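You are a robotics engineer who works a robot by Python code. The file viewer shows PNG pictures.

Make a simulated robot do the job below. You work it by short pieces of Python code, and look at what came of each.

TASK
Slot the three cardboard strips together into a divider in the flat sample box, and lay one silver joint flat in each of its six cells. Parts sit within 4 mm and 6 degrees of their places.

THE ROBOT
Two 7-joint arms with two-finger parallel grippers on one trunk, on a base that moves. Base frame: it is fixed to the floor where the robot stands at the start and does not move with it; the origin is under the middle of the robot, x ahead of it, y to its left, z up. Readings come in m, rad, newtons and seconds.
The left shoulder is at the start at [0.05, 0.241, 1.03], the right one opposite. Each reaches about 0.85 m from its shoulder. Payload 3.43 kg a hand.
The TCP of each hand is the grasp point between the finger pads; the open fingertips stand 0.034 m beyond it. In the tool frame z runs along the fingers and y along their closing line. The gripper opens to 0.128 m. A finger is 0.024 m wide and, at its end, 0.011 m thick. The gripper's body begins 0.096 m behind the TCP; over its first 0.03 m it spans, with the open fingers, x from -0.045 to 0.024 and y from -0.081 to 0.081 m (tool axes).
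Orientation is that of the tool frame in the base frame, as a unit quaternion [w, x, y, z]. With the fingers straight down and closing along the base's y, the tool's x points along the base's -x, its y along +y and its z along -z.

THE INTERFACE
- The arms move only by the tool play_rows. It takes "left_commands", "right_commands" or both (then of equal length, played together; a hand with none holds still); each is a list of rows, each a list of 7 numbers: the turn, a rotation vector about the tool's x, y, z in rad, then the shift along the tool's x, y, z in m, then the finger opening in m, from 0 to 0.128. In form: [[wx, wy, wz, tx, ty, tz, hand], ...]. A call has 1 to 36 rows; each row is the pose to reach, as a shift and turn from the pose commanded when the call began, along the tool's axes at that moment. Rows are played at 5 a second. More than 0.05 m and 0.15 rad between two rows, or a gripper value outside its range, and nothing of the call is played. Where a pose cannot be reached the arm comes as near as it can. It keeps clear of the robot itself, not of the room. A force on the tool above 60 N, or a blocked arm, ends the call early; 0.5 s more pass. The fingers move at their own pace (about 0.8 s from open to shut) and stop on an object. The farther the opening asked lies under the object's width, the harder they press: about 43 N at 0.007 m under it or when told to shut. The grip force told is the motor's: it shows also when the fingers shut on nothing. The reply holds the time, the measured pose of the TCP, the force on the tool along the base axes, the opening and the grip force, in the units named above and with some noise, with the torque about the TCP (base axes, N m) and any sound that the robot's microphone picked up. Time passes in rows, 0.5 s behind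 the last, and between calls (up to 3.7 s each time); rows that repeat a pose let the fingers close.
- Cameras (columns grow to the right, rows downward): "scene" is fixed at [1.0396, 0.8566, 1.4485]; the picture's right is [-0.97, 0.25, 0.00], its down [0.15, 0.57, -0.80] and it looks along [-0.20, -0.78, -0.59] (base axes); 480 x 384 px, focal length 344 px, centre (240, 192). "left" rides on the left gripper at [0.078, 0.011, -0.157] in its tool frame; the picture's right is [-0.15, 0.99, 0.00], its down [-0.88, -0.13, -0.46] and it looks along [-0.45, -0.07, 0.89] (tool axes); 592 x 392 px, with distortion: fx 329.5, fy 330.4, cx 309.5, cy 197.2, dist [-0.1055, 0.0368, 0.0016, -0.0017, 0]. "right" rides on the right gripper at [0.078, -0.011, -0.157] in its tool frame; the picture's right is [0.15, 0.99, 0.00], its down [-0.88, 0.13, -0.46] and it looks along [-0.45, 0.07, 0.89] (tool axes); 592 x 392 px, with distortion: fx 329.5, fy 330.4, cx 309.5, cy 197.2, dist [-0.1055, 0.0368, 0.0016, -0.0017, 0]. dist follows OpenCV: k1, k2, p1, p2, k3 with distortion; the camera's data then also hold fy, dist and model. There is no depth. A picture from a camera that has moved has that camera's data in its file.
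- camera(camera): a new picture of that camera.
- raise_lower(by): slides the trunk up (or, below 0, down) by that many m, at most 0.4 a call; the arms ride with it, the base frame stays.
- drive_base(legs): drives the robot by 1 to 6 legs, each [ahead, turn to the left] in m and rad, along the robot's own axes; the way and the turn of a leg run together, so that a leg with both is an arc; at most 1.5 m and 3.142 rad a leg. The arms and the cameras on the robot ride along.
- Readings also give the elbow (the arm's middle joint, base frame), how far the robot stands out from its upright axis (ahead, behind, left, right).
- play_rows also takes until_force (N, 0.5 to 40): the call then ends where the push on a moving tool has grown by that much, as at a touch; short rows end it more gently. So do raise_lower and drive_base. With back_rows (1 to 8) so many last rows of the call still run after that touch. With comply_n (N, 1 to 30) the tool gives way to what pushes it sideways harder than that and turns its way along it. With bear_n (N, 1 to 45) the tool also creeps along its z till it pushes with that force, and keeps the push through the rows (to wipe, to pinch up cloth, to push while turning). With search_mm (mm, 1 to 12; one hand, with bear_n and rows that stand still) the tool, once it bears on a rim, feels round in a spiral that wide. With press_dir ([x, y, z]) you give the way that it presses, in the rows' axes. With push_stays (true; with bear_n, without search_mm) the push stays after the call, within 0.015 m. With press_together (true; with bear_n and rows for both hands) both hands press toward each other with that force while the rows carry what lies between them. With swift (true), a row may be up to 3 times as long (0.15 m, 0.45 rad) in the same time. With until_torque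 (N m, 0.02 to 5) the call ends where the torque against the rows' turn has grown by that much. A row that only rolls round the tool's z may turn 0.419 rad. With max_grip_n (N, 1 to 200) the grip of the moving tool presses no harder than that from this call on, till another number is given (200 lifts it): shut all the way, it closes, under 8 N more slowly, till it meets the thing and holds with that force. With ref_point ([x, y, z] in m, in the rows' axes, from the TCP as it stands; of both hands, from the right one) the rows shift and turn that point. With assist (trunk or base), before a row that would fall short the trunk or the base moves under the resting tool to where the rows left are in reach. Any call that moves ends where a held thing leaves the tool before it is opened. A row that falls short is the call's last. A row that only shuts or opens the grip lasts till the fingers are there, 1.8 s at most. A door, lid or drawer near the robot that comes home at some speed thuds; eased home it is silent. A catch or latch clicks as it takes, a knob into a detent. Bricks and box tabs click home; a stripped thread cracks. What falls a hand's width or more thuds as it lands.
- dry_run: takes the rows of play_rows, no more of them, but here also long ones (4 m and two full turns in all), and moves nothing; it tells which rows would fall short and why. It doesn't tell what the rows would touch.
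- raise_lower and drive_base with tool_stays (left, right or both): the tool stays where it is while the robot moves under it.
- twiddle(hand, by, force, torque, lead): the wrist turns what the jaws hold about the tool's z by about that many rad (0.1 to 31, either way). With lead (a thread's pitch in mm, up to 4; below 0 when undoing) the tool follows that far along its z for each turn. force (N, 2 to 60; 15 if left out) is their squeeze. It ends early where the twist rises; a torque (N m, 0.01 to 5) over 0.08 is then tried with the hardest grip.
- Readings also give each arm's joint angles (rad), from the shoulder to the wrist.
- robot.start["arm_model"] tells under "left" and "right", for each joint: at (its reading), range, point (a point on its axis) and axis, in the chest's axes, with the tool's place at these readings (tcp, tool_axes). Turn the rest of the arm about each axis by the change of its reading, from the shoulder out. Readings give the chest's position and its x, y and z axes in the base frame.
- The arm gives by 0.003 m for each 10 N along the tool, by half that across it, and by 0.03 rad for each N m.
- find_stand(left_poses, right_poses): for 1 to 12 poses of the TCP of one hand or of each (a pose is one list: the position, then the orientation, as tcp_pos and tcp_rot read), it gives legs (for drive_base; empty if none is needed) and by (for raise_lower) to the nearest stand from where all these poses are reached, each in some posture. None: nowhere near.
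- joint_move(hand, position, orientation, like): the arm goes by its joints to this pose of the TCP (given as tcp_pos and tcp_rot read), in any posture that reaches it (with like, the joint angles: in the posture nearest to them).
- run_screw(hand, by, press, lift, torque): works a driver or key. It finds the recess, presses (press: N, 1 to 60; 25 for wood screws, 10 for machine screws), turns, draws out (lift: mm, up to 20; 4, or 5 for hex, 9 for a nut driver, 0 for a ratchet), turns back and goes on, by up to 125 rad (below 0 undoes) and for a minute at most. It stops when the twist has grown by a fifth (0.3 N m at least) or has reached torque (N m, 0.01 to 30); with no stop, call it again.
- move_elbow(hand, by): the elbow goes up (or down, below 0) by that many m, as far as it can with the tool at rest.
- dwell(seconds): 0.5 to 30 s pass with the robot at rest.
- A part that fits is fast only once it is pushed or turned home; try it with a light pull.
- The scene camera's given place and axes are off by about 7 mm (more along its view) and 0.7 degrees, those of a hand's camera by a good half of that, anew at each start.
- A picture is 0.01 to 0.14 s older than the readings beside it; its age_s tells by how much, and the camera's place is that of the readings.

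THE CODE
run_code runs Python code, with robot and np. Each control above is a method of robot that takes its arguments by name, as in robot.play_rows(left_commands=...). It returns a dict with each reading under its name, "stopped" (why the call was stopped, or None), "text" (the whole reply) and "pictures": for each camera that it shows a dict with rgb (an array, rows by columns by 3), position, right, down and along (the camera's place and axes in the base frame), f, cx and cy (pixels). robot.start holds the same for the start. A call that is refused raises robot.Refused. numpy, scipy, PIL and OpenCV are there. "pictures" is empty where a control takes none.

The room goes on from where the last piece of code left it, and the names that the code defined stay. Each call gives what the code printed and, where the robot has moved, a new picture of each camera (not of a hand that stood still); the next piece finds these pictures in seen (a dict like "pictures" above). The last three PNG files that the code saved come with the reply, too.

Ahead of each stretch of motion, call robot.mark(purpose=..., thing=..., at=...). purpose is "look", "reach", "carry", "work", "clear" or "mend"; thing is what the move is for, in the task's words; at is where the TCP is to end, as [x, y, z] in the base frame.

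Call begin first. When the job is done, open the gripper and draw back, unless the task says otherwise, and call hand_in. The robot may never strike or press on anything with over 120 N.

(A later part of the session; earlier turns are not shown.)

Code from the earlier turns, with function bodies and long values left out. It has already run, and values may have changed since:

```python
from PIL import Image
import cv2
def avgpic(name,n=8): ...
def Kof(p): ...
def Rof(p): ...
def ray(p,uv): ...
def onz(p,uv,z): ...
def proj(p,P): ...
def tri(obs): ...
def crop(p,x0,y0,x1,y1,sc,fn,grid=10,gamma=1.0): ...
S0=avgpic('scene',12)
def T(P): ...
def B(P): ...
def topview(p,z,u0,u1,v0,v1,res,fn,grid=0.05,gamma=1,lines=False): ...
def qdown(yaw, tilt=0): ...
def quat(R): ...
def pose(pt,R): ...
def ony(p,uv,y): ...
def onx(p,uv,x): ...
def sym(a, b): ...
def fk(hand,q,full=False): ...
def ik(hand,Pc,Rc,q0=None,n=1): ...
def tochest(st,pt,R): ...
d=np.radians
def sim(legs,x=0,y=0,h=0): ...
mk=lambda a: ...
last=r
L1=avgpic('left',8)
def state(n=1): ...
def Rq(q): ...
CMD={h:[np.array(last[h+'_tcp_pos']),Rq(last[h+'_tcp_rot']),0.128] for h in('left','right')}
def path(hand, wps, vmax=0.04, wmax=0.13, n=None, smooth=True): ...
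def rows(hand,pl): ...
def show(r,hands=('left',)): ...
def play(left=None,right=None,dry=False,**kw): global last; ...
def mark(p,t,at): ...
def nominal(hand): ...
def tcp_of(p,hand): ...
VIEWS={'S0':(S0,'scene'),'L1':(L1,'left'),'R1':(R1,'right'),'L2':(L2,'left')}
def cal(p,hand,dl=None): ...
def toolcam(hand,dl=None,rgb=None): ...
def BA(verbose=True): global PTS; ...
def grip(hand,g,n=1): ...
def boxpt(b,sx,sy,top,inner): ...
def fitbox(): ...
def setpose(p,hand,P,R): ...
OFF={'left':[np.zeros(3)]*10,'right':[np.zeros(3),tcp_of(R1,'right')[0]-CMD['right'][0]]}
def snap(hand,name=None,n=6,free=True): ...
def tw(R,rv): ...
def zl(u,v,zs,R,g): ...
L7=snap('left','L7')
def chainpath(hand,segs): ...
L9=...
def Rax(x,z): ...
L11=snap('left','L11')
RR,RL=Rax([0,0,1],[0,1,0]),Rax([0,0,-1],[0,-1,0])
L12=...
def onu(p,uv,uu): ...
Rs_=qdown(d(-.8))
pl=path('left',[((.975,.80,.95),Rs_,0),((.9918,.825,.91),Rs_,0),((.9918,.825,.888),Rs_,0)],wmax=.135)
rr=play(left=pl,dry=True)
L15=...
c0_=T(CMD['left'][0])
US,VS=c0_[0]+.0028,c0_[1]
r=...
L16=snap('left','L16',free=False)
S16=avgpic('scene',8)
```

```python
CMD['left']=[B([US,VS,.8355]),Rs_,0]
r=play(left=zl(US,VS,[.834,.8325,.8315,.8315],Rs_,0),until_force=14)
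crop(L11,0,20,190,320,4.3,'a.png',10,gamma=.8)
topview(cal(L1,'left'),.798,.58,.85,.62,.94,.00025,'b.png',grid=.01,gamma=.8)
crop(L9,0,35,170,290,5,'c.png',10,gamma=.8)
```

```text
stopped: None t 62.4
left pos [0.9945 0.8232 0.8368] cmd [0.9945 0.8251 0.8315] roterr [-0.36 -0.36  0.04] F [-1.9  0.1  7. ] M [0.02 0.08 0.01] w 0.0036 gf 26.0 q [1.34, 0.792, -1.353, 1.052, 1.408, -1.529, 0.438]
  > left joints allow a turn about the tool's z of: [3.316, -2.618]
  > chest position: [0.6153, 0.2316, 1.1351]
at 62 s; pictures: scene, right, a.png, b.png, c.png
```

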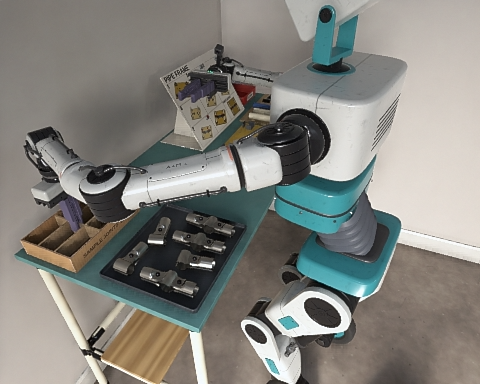

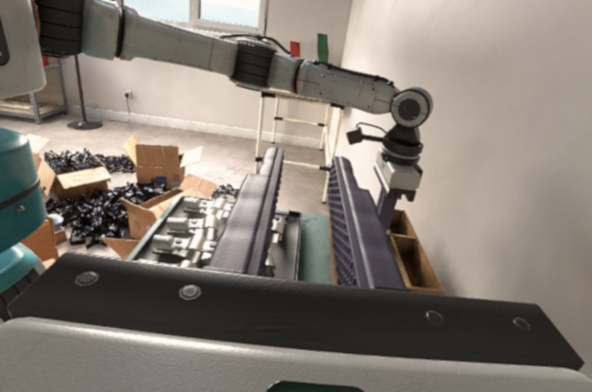

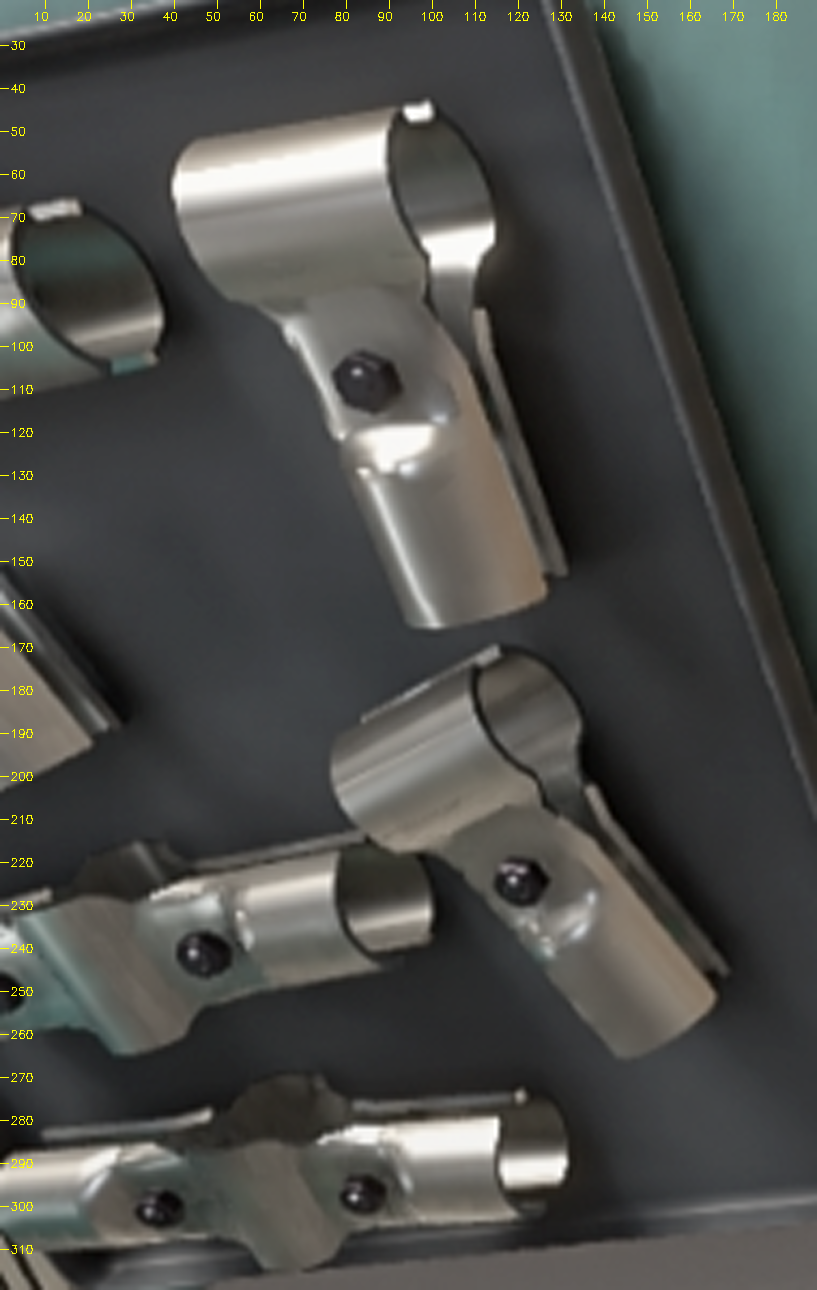

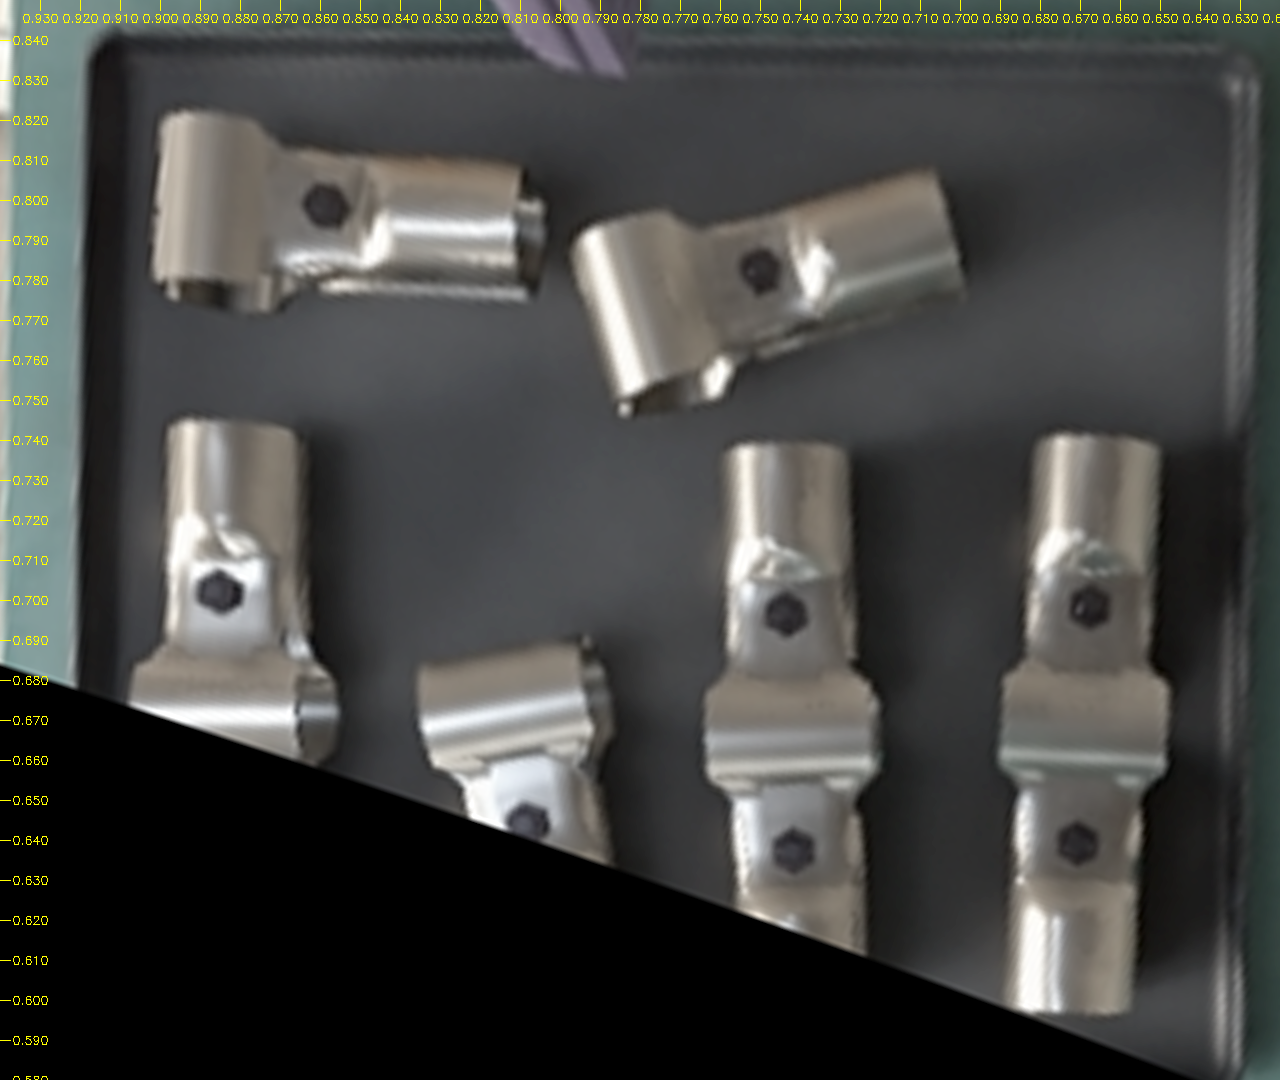

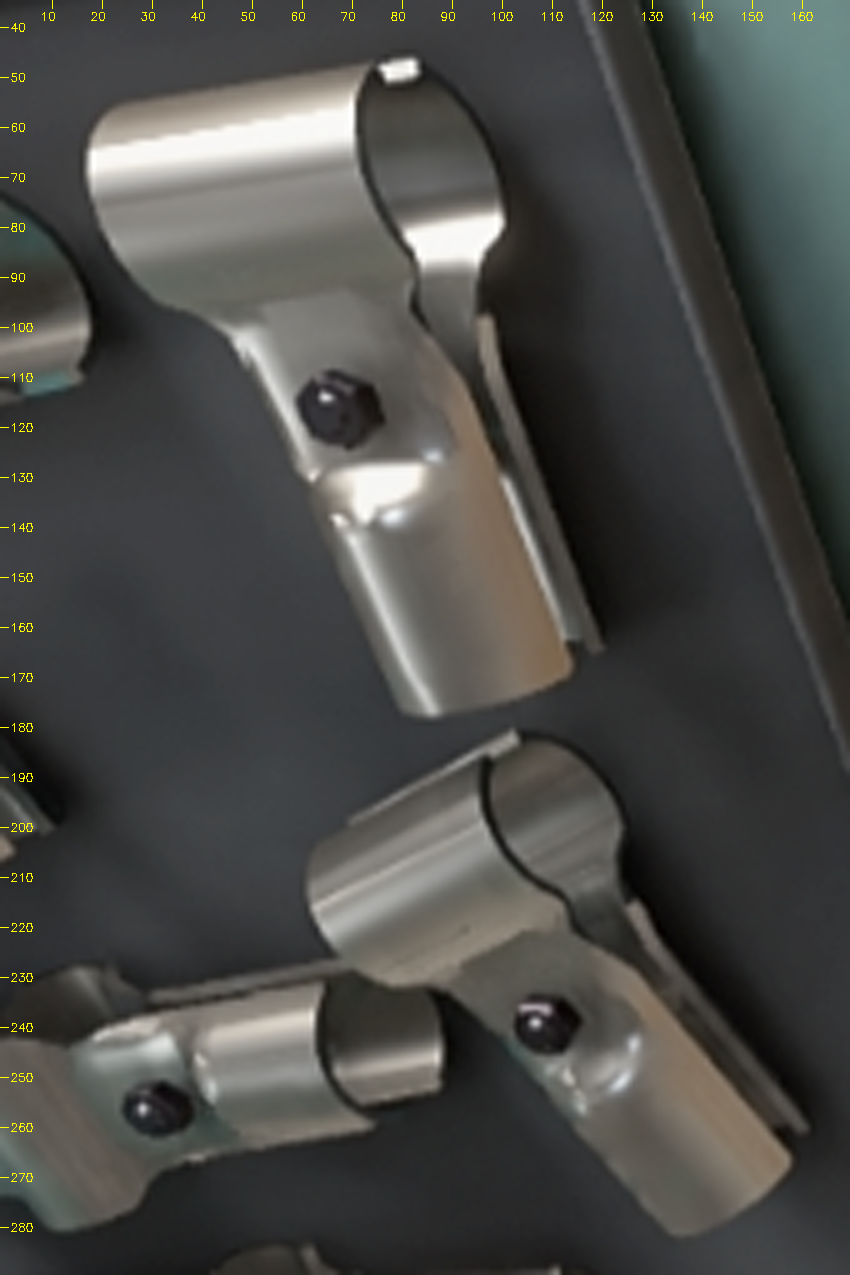

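```python
print('baseboard S0',T(onz(cal(S0,'scene'),[(105,367),(103,370)],0)))
crop(L15,460,50,592,110,9,'a.png',10)
crop(L12,225,0,375,130,8,'b.png',10,gamma=.7)
crop(S0,95,195,250,315,8,'c.png',5,gamma=.75)
```

```text
baseboard S0 [[1.111  0.8543 0.    ]
 [1.1104 0.8674 0.    ]]
at 62 s; pictures: a.png, b.png, c.png
```

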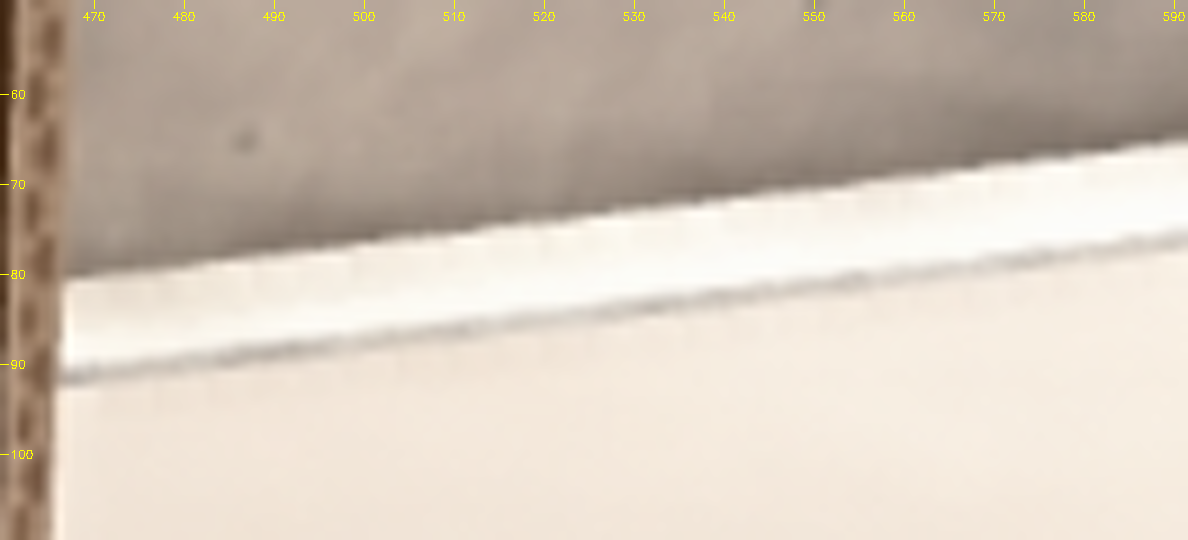

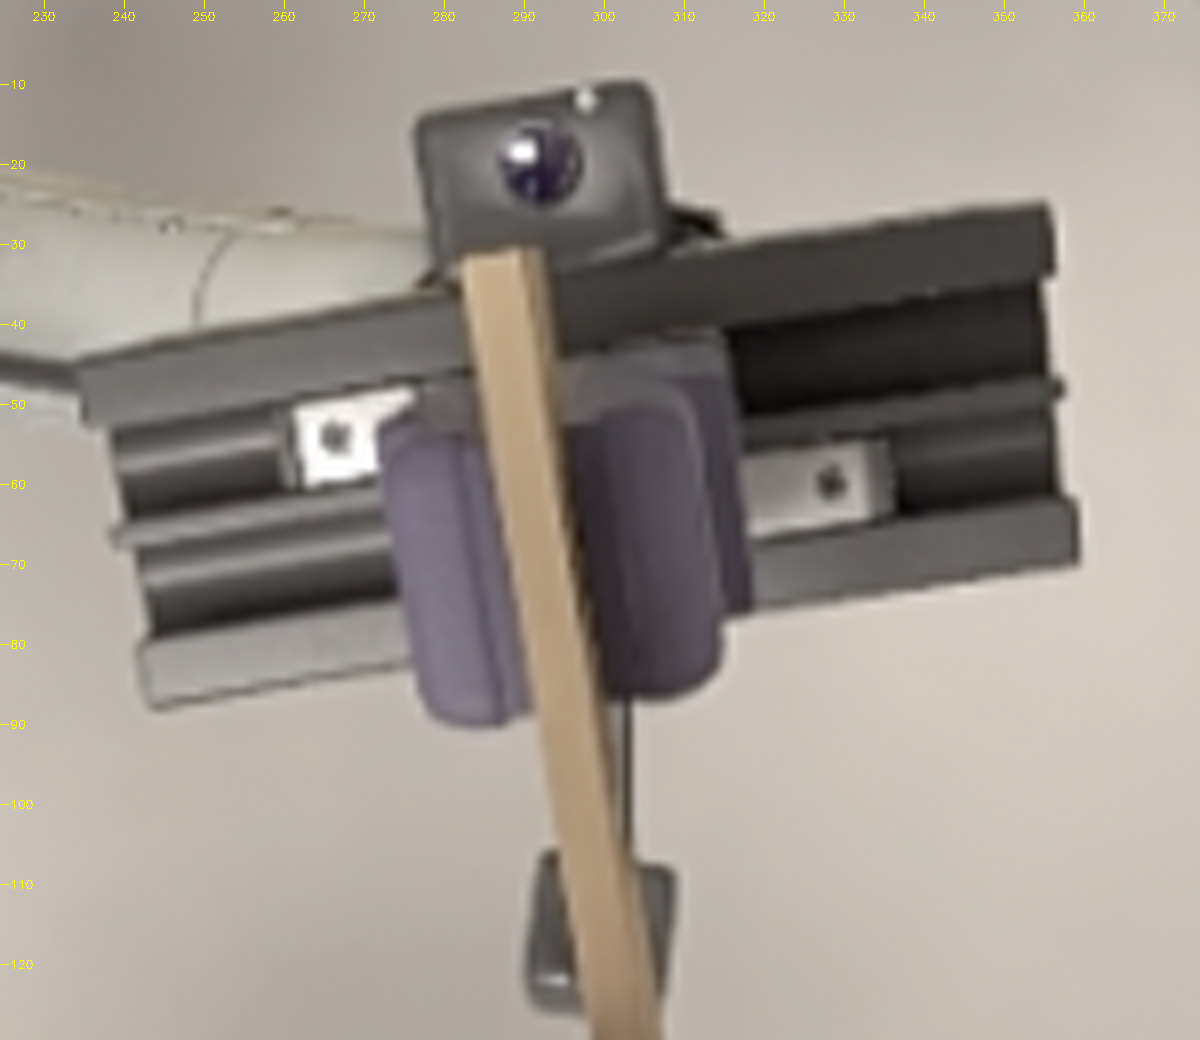

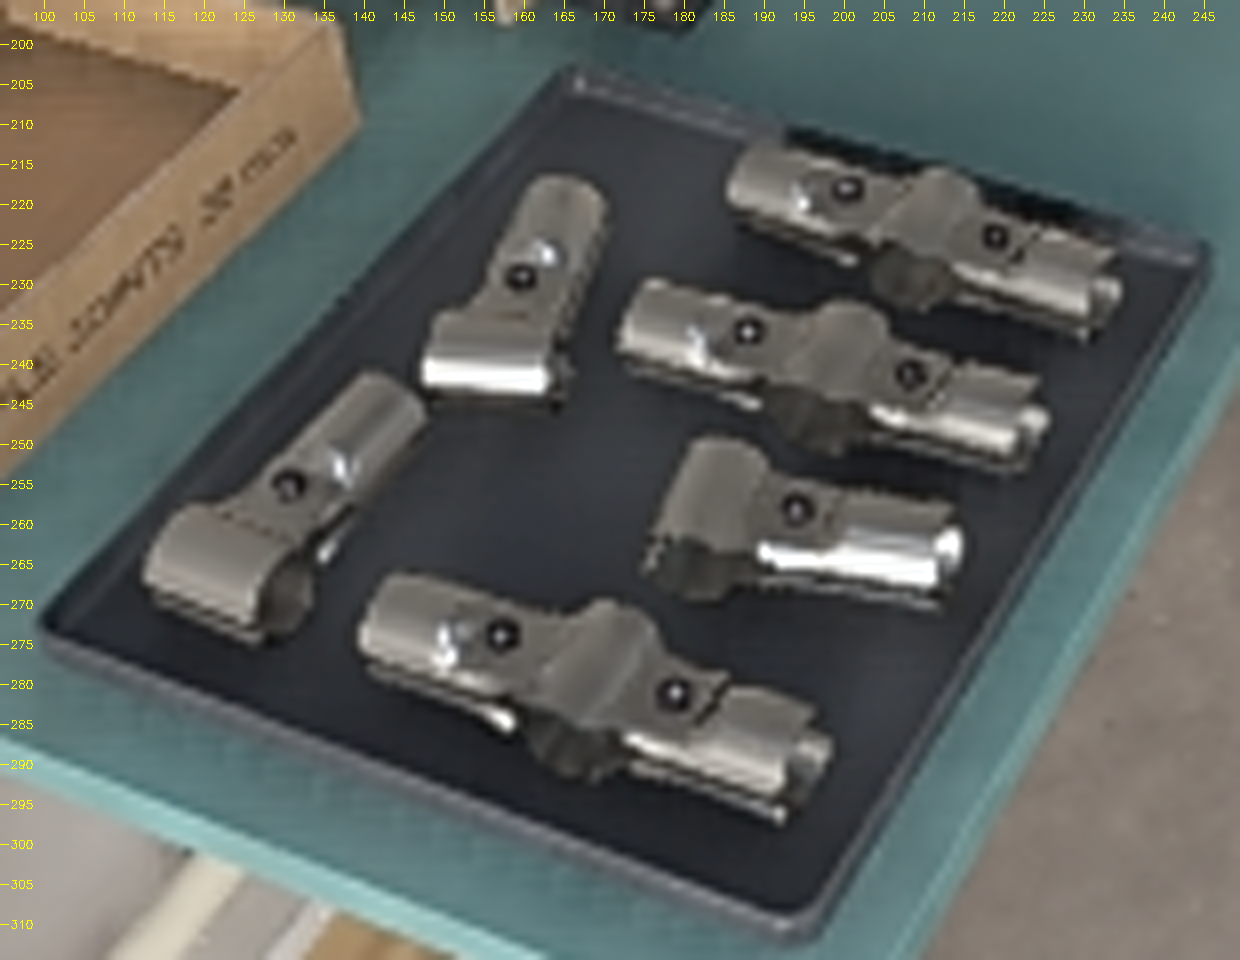

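```python
c=cal(L15,'left');print('base floor',T(onz(c,[(480,79),(580,66.3)],0)),'top',[T(onz(c,[(480,91),(580,78.2)],z)) for z in(.08,.1,.12)])
def onv(p,uv,vv):
    r=T(ray(p,uv));o=T(p['position']);return o+r*((vv-o[1])/r[:,1])[:,None]
print('rail',onv(cal(L12,'left'),[(243,88),(359.5,69.5),(234,44),(355.5,25)],.404))
BOL={'S1':{'L1':(453.5,100),'L11':(85,108),'L9':(67.5,116.5),'S0':(130.5,255.3)},
'S2':{'L1':(381.5,113.5),'L11':(120.8,224.3),'L9':(109,239.4),'S0':(159.5,229)},
'S3':{'L1':(395,2.5),'S0':(194,258)},
'J1f':{'L1':(310.3,78),'L11':(83.8,297),'S0':(200.3,218)},'J1n':{'L1':(297,35.5),'L11':(37,301),'S0':(219,224)},
'J2f':{'L1':(361,58),'L11':(47,241.5),'L9':(31,256.3),'S0':(188,235.8)},'J2n':{'L1':(346.5,14.5),'S0':(208.3,241.3)},
'J3f':{'L1':(459.5,26.7),'S0':(157,274)}}
for n,o in BOL.items():
    X,e=tri([(cal(*VIEWS[v]),uv) for v,uv in o.items()]);print(n,T(X),[a.tolist() for a in e])
print('J3n',T(onz(cal(S0,'scene'),[(179,281)],.806)))
for z in(1.134,1.20,1.23):
  st=(.353,.555,-11.6,z);print(z)
  for pt,yw in [((.668,.67,.835),0),((.668,.67,.88),0),((.668,.742,.835),0),((.668,.742,.88),0),((.67,.81,.835),10),((.67,.81,.88),10),((.67,.81,.835),-170),((.67,.81,.835),190),((.67,.88,.88),0),((1.046,.75,.862),-90),((1.047,.91,.862),-90),((1.047,.91,.92),-90),((.94,.91,.862),90)]:
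    e,q=ik('left',*tochest(st,pt,qdown(d(yw))),q0=last['left_joint angles'],n=2);print(pt,yw,round(e,4),q.round(2))
```

```text
base floor [[1.1208 1.3403 0.    ]
 [1.1236 1.6619 0.    ]] top [array([[1.1394, 1.3034, 0.08  ],
       [1.1417, 1.6053, 0.08  ]]), array([[1.1347, 1.2937, 0.1   ],
       [1.137 , 1.5893, 0.1   ]]), array([[1.1301, 1.2841, 0.12  ],
       [1.1323, 1.5734, 0.12  ]])]
rail [[0.7555 0.404  1.0997]
 [0.8829 0.404  1.0993]
 [0.7563 0.404  1.0543]
 [0.883  0.404  1.055 ]]
S1 [0.7946 0.8564 0.807 ] [[0.8, -0.8], [1.2, -0.2], [0.8, -0.9], [0.5, -0.6]]
S2 [0.7791 0.7492 0.8084] [[0.3, -0.1], [0.5, 0.0], [-0.1, -0.5], [0.2, -0.2]]
S3 [0.644  0.8056 0.8053] [[0.0, 0.0], [0.0, 0.0]]
J1f [0.6965 0.6688 0.8094] [[0.5, -0.2], [0.5, 0.3], [0.1, -0.0]]
J1n [0.6381 0.671  0.8089] [[0.1, -0.6], [0.6, -0.2], [-0.1, -0.2]]
J2f [0.6947 0.7433 0.8088] [[0.4, -0.6], [0.7, -0.4], [0.2, -0.3], [0.1, -0.4]]
J2n [0.6367 0.7409 0.8063] [[-0.1, -0.1], [-0.1, 0.0]]
J3f [0.7011 0.8825 0.8045] [[0.3, 0.3], [0.2, 0.0]]
J3n [[0.6422 0.8821 0.806 ]]
1.134
(0.668, 0.67, 0.835) 0 0.0 [ 1.15  0.9  -1.4   2.42  1.27 -1.65  1.69]
(0.668, 0.67, 0.88) 0 0.0 [ 1.3   0.9  -1.37  2.45  1.46 -1.69  1.72]
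(0.668, 0.742, 0.835) 0 0.0073 [ 1.82  1.16 -2.14  2.46  1.4  -1.29  1.5 ]
(0.668, 0.742, 0.88) 0 0.0124 [ 2.2   1.09 -2.35  2.46  1.64 -1.25  1.44]
(0.67, 0.81, 0.835) 10 0.0071 [ 1.74  1.51 -2.04  2.46  1.37 -1.39  1.35]
(0.67, 0.81, 0.88) 10 0.0121 [ 2.08  1.51 -2.18  2.46  1.56 -1.5   1.32]
(0.67, 0.81, 0.835) -170 0.0071 [ 1.76  1.51 -2.05  2.46  1.37 -1.38 -1.79]
(0.67, 0.81, 0.835) 190 0.0071 [ 1.76  1.51 -2.05  2.46  1.37 -1.38 -1.79]
(0.67, 0.88, 0.88) 0 0.0 [ 1.33  1.82 -1.44  2.46  1.53 -1.46  0.85]
(1.046, 0.75, 0.862) -90 0.0 [ 1.46  0.42 -1.4   0.56  1.41 -1.55 -1.24]
(1.047, 0.91, 0.862) -90 0.0001 [ 1.49  0.49 -1.38  0.15  1.41 -1.52 -1.71]
(1.047, 0.91, 0.92) -90 0.0 [ 1.59  0.52 -1.39  0.22  1.39 -1.63 -1.67]
(0.94, 0.91, 0.862) 90 0.0 [ 1.3   1.09 -1.29  1.31  1.44 -1.58  1.98]
1.2
(0.668, 0.67, 0.835) 0 0.0 [ 0.96  0.89 -1.45  2.34  1.05 -1.57  1.62]
(0.668, 0.67, 0.88) 0 0.0 [ 1.08  0.9  -1.42  2.4   1.2  -1.63  1.67]
(0.668, 0.742, 0.835) 0 0.0 [ 0.98  1.19 -1.5   2.41  1.06 -1.42  1.46]
(0.668, 0.742, 0.88) 0 0.003 [ 1.44  1.21 -1.82  2.46  1.26 -1.38  1.5 ]
(0.67, 0.81, 0.835) 10 0.0 [ 1.03  1.45 -1.58  2.41  1.1  -1.26  1.41]
(0.67, 0.81, 0.88) 10 0.0028 [ 1.41  1.5  -1.79  2.46  1.27 -1.35  1.37]
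(0.67, 0.81, 0.835) -170 0.0 [ 1.12  1.45 -1.67  2.41  1.11 -1.25 -1.73]
(0.67, 0.81, 0.835) 190 0.0 [ 1.12  1.45 -1.67  2.41  1.11 -1.25 -1.73]
(0.67, 0.88, 0.88) 0 0.0 [ 1.19  1.76 -1.59  2.41  1.31 -1.26  0.9 ]
(1.046, 0.75, 0.862) -90 0.0 [ 1.37  0.35 -1.4   0.42  1.4  -1.43 -1.31]
(1.047, 0.91, 0.862) -90 0.0049 [ 1.37  0.47 -1.34  0.13  1.41 -1.4  -1.72]
(1.047, 0.91, 0.92) -90 0.0004 [ 1.48  0.48 -1.46  0.14  1.49 -1.5  -1.71]
(0.94, 0.91, 0.862) 90 0.0 [ 1.19  1.06 -1.32  1.26  1.42 -1.44  1.96]
1.23
(0.668, 0.67, 0.835) 0 0.0 [ 0.92  0.88 -1.51  2.28  0.97 -1.5   1.61]
(0.668, 0.67, 0.88) 0 0.0 [ 1.    0.9  -1.44  2.36  1.09 -1.59  1.64]
(0.668, 0.742, 0.835) 0 0.0 [ 0.9   1.16 -1.52  2.35  0.98 -1.37  1.45]
(0.668, 0.742, 0.88) 0 0.0 [ 1.02  1.2  -1.49  2.44  1.11 -1.45  1.46]
(0.67, 0.81, 0.835) 10 0.0 [ 0.95  1.41 -1.6   2.35  1.02 -1.2   1.42]
(0.67, 0.81, 0.88) 10 0.0 [ 1.07  1.47 -1.56  2.43  1.15 -1.29  1.4 ]
(0.67, 0.81, 0.835) -170 0.0 [ 1.1   1.41 -1.76  2.35  1.03 -1.18 -1.7 ]
(0.67, 0.81, 0.835) 190 0.0 [ 1.1   1.41 -1.76  2.35  1.03 -1.18 -1.7 ]
(0.67, 0.88, 0.88) 0 0.0 [ 1.12  1.71 -1.65  2.37  1.22 -1.17  0.93]
(1.046, 0.75, 0.862) -90 0.0 [ 1.33  0.25 -1.39  0.21  1.4  -1.37 -1.41]
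(1.047, 0.91, 0.862) -90 0.0086 [ 1.32  0.47 -1.28  0.13  1.36 -1.34 -1.72]
(1.047, 0.91, 0.92) -90 0.0023 [ 1.43  0.48 -1.47  0.13  1.52 -1.44 -1.72]
(0.94, 0.91, 0.862) 90 0.0 [ 1.14  1.03 -1.32  1.22  1.41 -1.37  1.95]
at 62 s; pictures: none, as the robot has not moved
```

```python
mark('clear','divider',(US,VS,.895))
OFF['left']=[np.zeros(3)]*3
r=play(left=grip('left',.022)+zl(US,VS,[.845,.87,.895],Rs_,.022))
L17=snap('left','L17')
topview(cal(L17,'left'),.8265,.89,1.09,.66,.95,.00022,'a.png',grid=.01)
crop(L17,250,15,360,260,5,'b.png',10,gamma=.8)
```

```text
stopped: None t 64.3
left pos [0.9929 0.8233 0.896 ] cmd [0.9945 0.8251 0.895 ] roterr [-0.36 -0.36  0.04] F [-0.1  0.6 -0.2] M [-0.02  0.01  0.  ] w 0.0215 gf 0.0 q [1.431, 0.806, -1.314, 1.089, 1.414, -1.655, 0.454]
  > left joints allow a turn about the tool's z of: [3.316, -2.443]
  > chest position: [0.6164, 0.2323, 1.1362]
left tcp [0.9941 0.8239 0.8958] cam-cmd [ 0.0006 -0.0013  0.0011] read-cmd [-0.0013 -0.001   0.0005] rot [-0.34 -0.38  0.09]
at 64 s; pictures: scene, right, left, a.png, b.png
```

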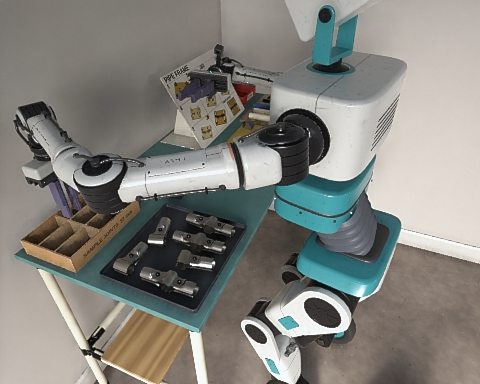

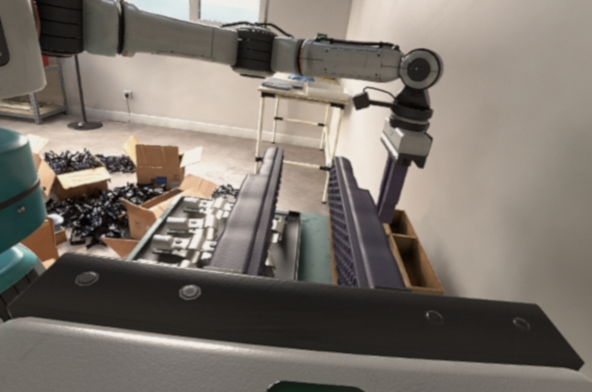

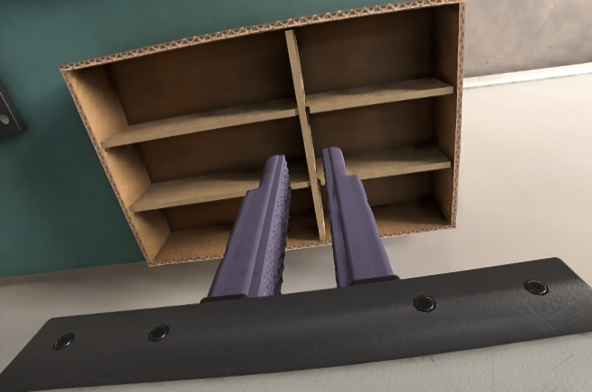

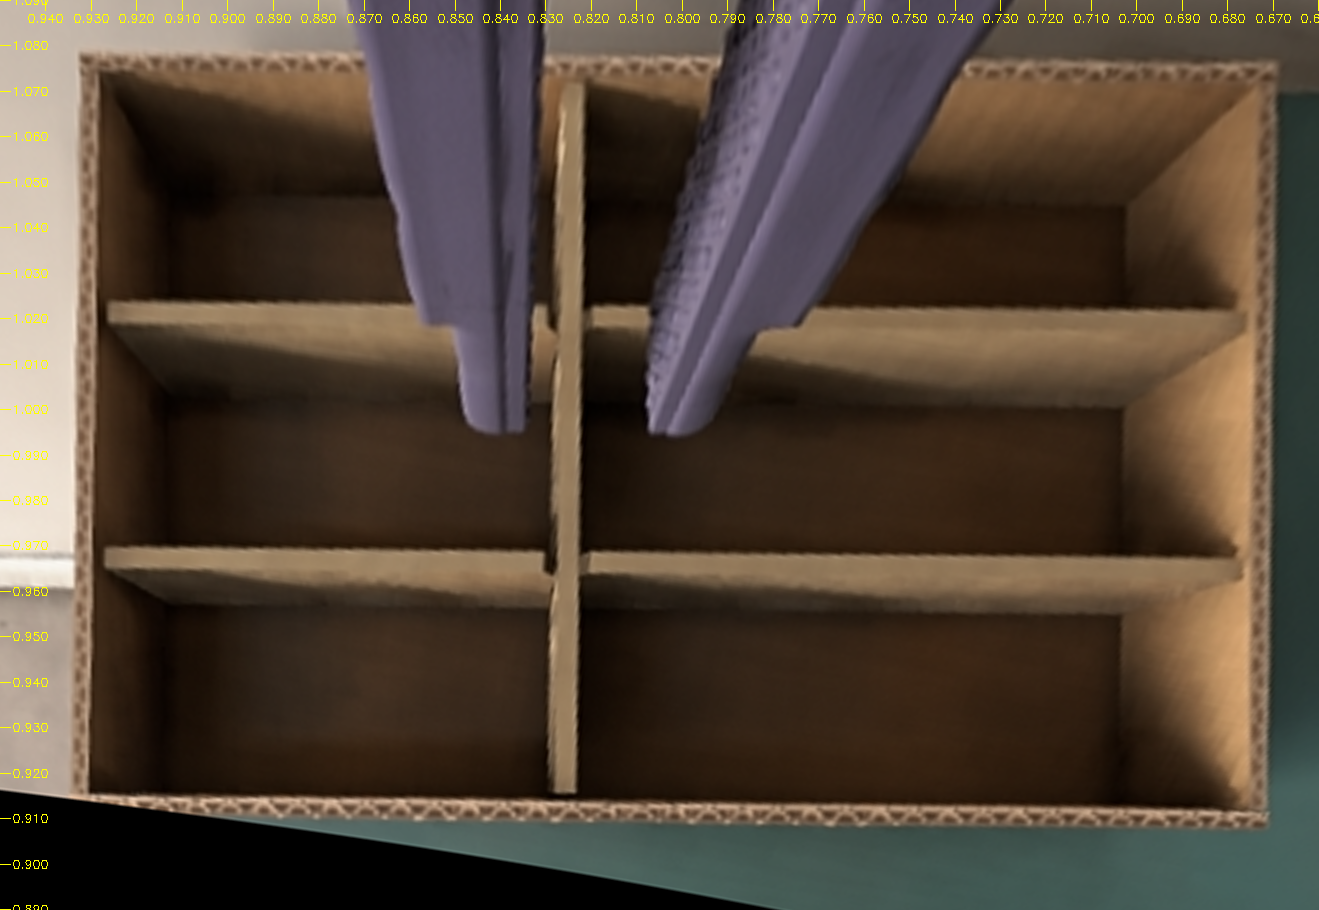

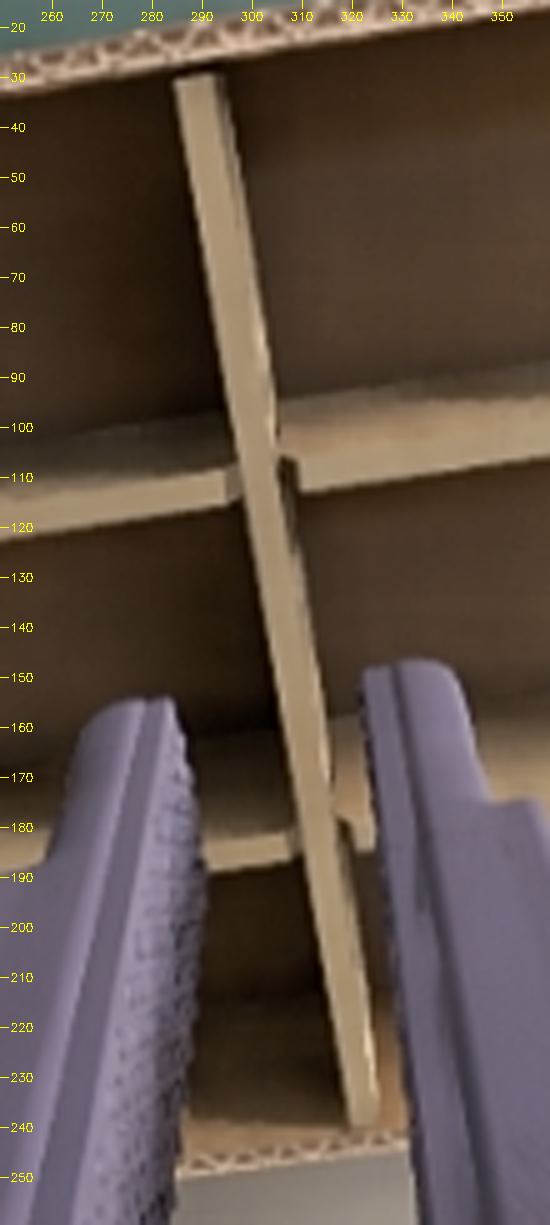

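```python
Rj=qdown(d(-2.5))
mark('reach','first long silver joint',(.6673,.670,.837))
pl=path('left',[((.6673,.670,.875),Rj,.06)],vmax=.043)
rr=play(left=pl,dry=True)
if 'every row' in rr['text']:
    r=play(left=pl)
    L18=snap('left','L18')
    topview(cal(L18,'left'),.807,.58,.76,.61,.80,.00017,'a.png',grid=.01,gamma=.8)
    crop(L18,230,0,592,290,3.8,'b.png',10,gamma=.8)
```

```text
10 rows; every row is in reach
stopped: None t 67.1
left pos [0.6675 0.6693 0.8767] cmd [0.6673 0.67   0.875 ] roterr [-0.19 -0.18  0.29] F [-0.6  0.3  0.5] M [-0.01 -0.01 -0.01] w 0.0609 gf 0.0 q [1.281, 0.902, -1.37, 2.452, 1.431, -1.686, 1.691]
  > left joints allow a turn about the tool's z of: [4.712, -1.222]
  > chest position: [0.6166, 0.2319, 1.1364]
left tcp [0.6674 0.6697 0.8758] cam-cmd [ 0.0002 -0.0001  0.0006] read-cmd [ 0.0001 -0.0005  0.0013] rot [-0.2  -0.14  0.32]
at 67 s; pictures: scene, left, a.png, b.png
```

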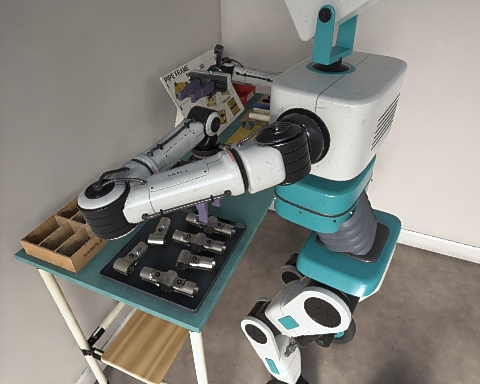

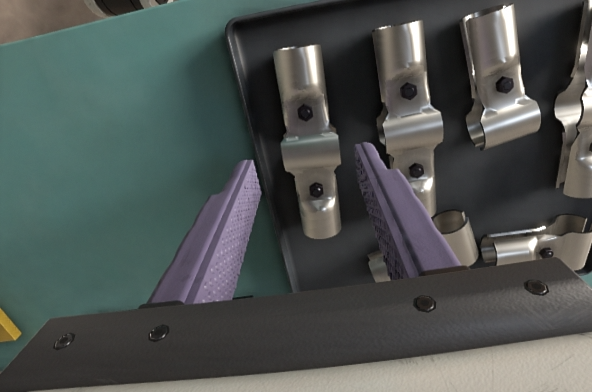

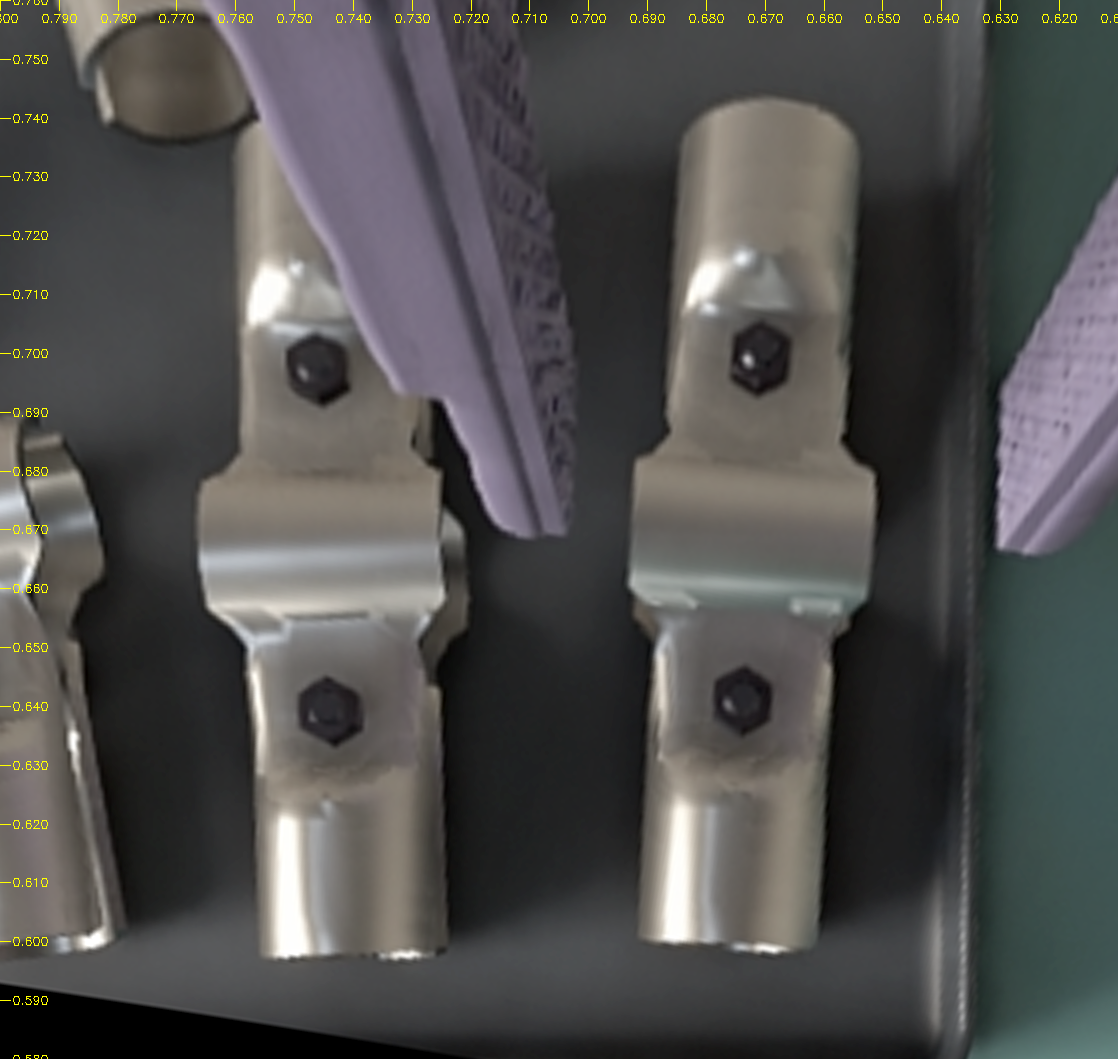

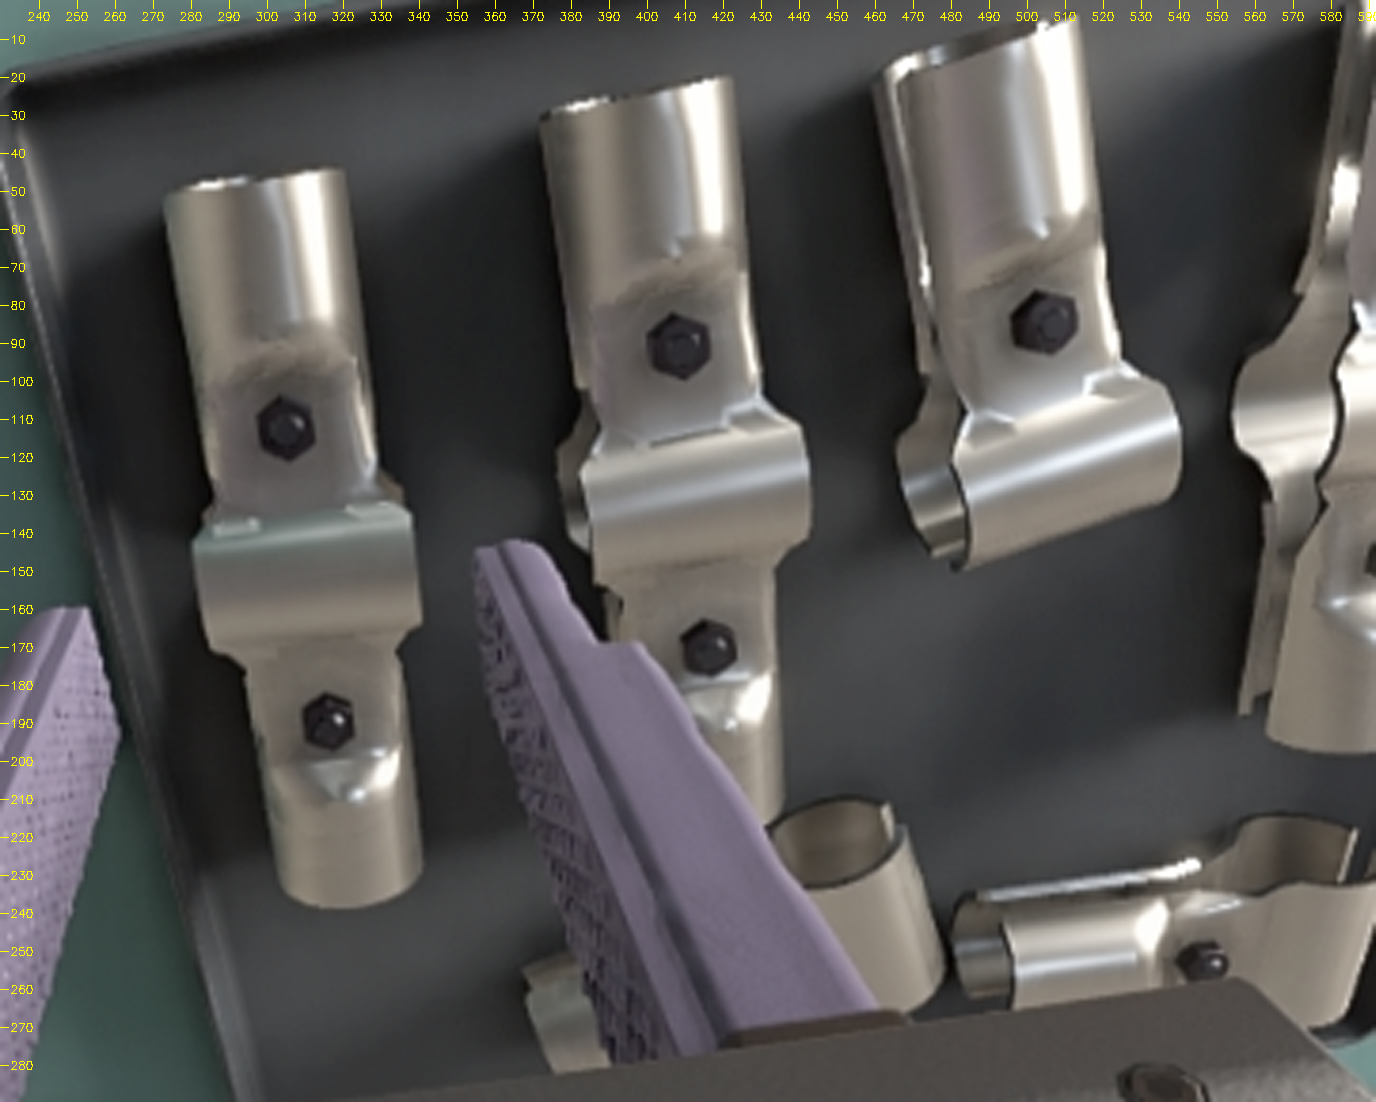

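```python
for n,uv in dict(J1n=(305,112.5),J1f=(316,189.5),J2n=(408.3,91),J2f=(416,170),S3=(504.5,84.3),S1=(546,253)).items():BOL[n]['L18']=uv
for n,o in BOL.items():
    X,e=tri([(cal(*VIEWS[v]),uv) for v,uv in o.items()]);print(n,T(X),[a.tolist() for a in e])
def planeview(p,o,ax,ay,w,h,res,fn,gamma=.8):
    # o: table coords of top-left; ax,ay unit axes (table)
    I,J=np.meshgrid(np.arange(0,w,res),np.arange(0,h,res))
    P=B(np.array(o)+I.reshape(-1,1)*np.array(ax)+J.reshape(-1,1)*np.array(ay))
    c=(P-p['position'])@Rof(p); x=c[:,0]/c[:,2];y=c[:,1]/c[:,2]
    k1,k2,p1,p2,k3=p.get('dist',np.zeros(5)); r2=x*x+y*y; f=1+k1*r2+k2*r2*r2
    xd=x*f+2*p1*x*y+p2*(r2+2*x*x); yd=y*f+p1*(r2+2*y*y)+2*p2*x*y
    im=cv2.remap(p['rgb'],(xd*p['f']+p['cx']).reshape(I.shape).astype(np.float32),(yd*p.get('fy',p['f'])+p['cy']).reshape(I.shape).astype(np.float32),cv2.INTER_CUBIC)
    im=np.ascontiguousarray((255*(im/255.)**gamma).astype(np.uint8))
    for k in np.arange(0,h,.005):
        Y=int(round(k/res));cv2.line(im,(0,Y),(14,Y),(255,255,0),1);cv2.putText(im,'%.3f'%(o[2]+k*ay[2]),(16,Y+4),0,.4,(255,255,0),1)
    if fn:Image.fromarray(im).save(fn)
    return im
Image.fromarray(np.hstack([planeview(cal(L9,'left'),(.8155,.91,.825),(0,-1,0),(0,0,-1),.06,.06,.0001,None),planeview(cal(L7,'left'),(.8155,.91,.825),(0,-1,0),(0,0,-1),.06,.06,.0001,None)])).save('a.png')
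```

```text
S1 [0.7949 0.8566 0.8079] [[1.2, -0.5], [0.7, -0.3], [0.3, -1.0], [0.3, -0.8], [-1.5, -1.1]]
S2 [0.7791 0.7492 0.8084] [[0.3, -0.1], [0.5, 0.0], [-0.1, -0.5], [0.2, -0.2]]
S3 [0.644  0.8068 0.8078] [[1.4, -0.5], [-0.3, -0.3], [-3.0, -1.3]]
J1f [0.6968 0.6697 0.81  ] [[1.1, -0.1], [-0.0, 0.2], [-0.1, -0.0], [-2.1, -0.6]]
J1n [0.6388 0.6722 0.8098] [[1.1, -0.3], [0.0, -0.4], [-0.5, -0.2], [-3.3, -1.8]]
J2f [0.6951 0.7438 0.8094] [[0.9, -0.4], [0.3, -0.5], [-0.3, -0.4], [-0.1, -0.5], [-2.1, -0.7]]
J2n [0.6372 0.7421 0.8082] [[1.0, -0.1], [-0.5, -0.3], [-2.6, -2.4]]
J3f [0.7011 0.8825 0.8045] [[0.3, 0.3], [0.2, 0.0]]
at 67 s; pictures: a.png
```

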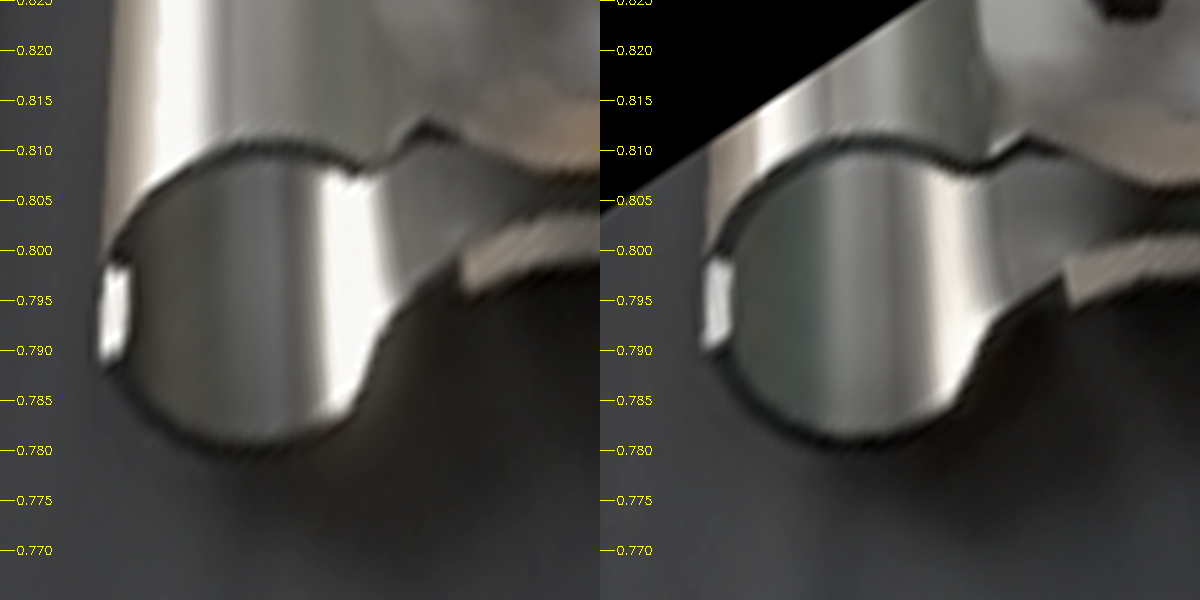

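```python
def aim(p,uvn,uvf,z=.8085):
    a,b=T(onz(cal(p,'left'),[uvn,uvf],z));return (a+b)/2,np.degrees(np.arctan2(*(b-a)[1::-1])),np.linalg.norm(b-a)
cen,yw,ln=aim(L18,(305,112.5),(316,189.5));print(cen,yw,ln)
off=T(CMD['left'][0]-L18['P'])
gu,gv=cen[0]+off[0],cen[1]+off[1];Rj=qdown(d(yw-.3))
r=play(left=zl(gu,gv,[.865,.85,.841,.8372],Rj,.056)+zl(gu,gv,[.8372],Rj,.03),max_grip_n=40)
L19=snap('left','L19')
crop(L19,230,0,400,300,3.8,'b.png',10,gamma=.8)
```

```text
[0.6695 0.6725 0.8085] -3.0800094471480888 0.05768123399064101
stopped: None t 68.9
left pos [0.6698 0.6711 0.8371] cmd [0.6694 0.6726 0.8372] roterr [-0.22 -0.07  0.19] F [-0.5  0.3 -1.7] M [ 0.06  0.04 -0.02] w 0.0395 gf 41.9 q [1.189, 0.92, -1.442, 2.424, 1.285, -1.623, 1.632]
  > left joints allow a turn about the tool's z of: [4.712, -1.396]
  > chest position: [0.6166, 0.2319, 1.1364]
left tcp [0.6696 0.672  0.8367] cam-cmd [ 0.     -0.0006 -0.0014] read-cmd [ 0.0004 -0.0013  0.0001] rot [-0.22 -0.01  0.22]
at 69 s; pictures: scene, left, b.png
```

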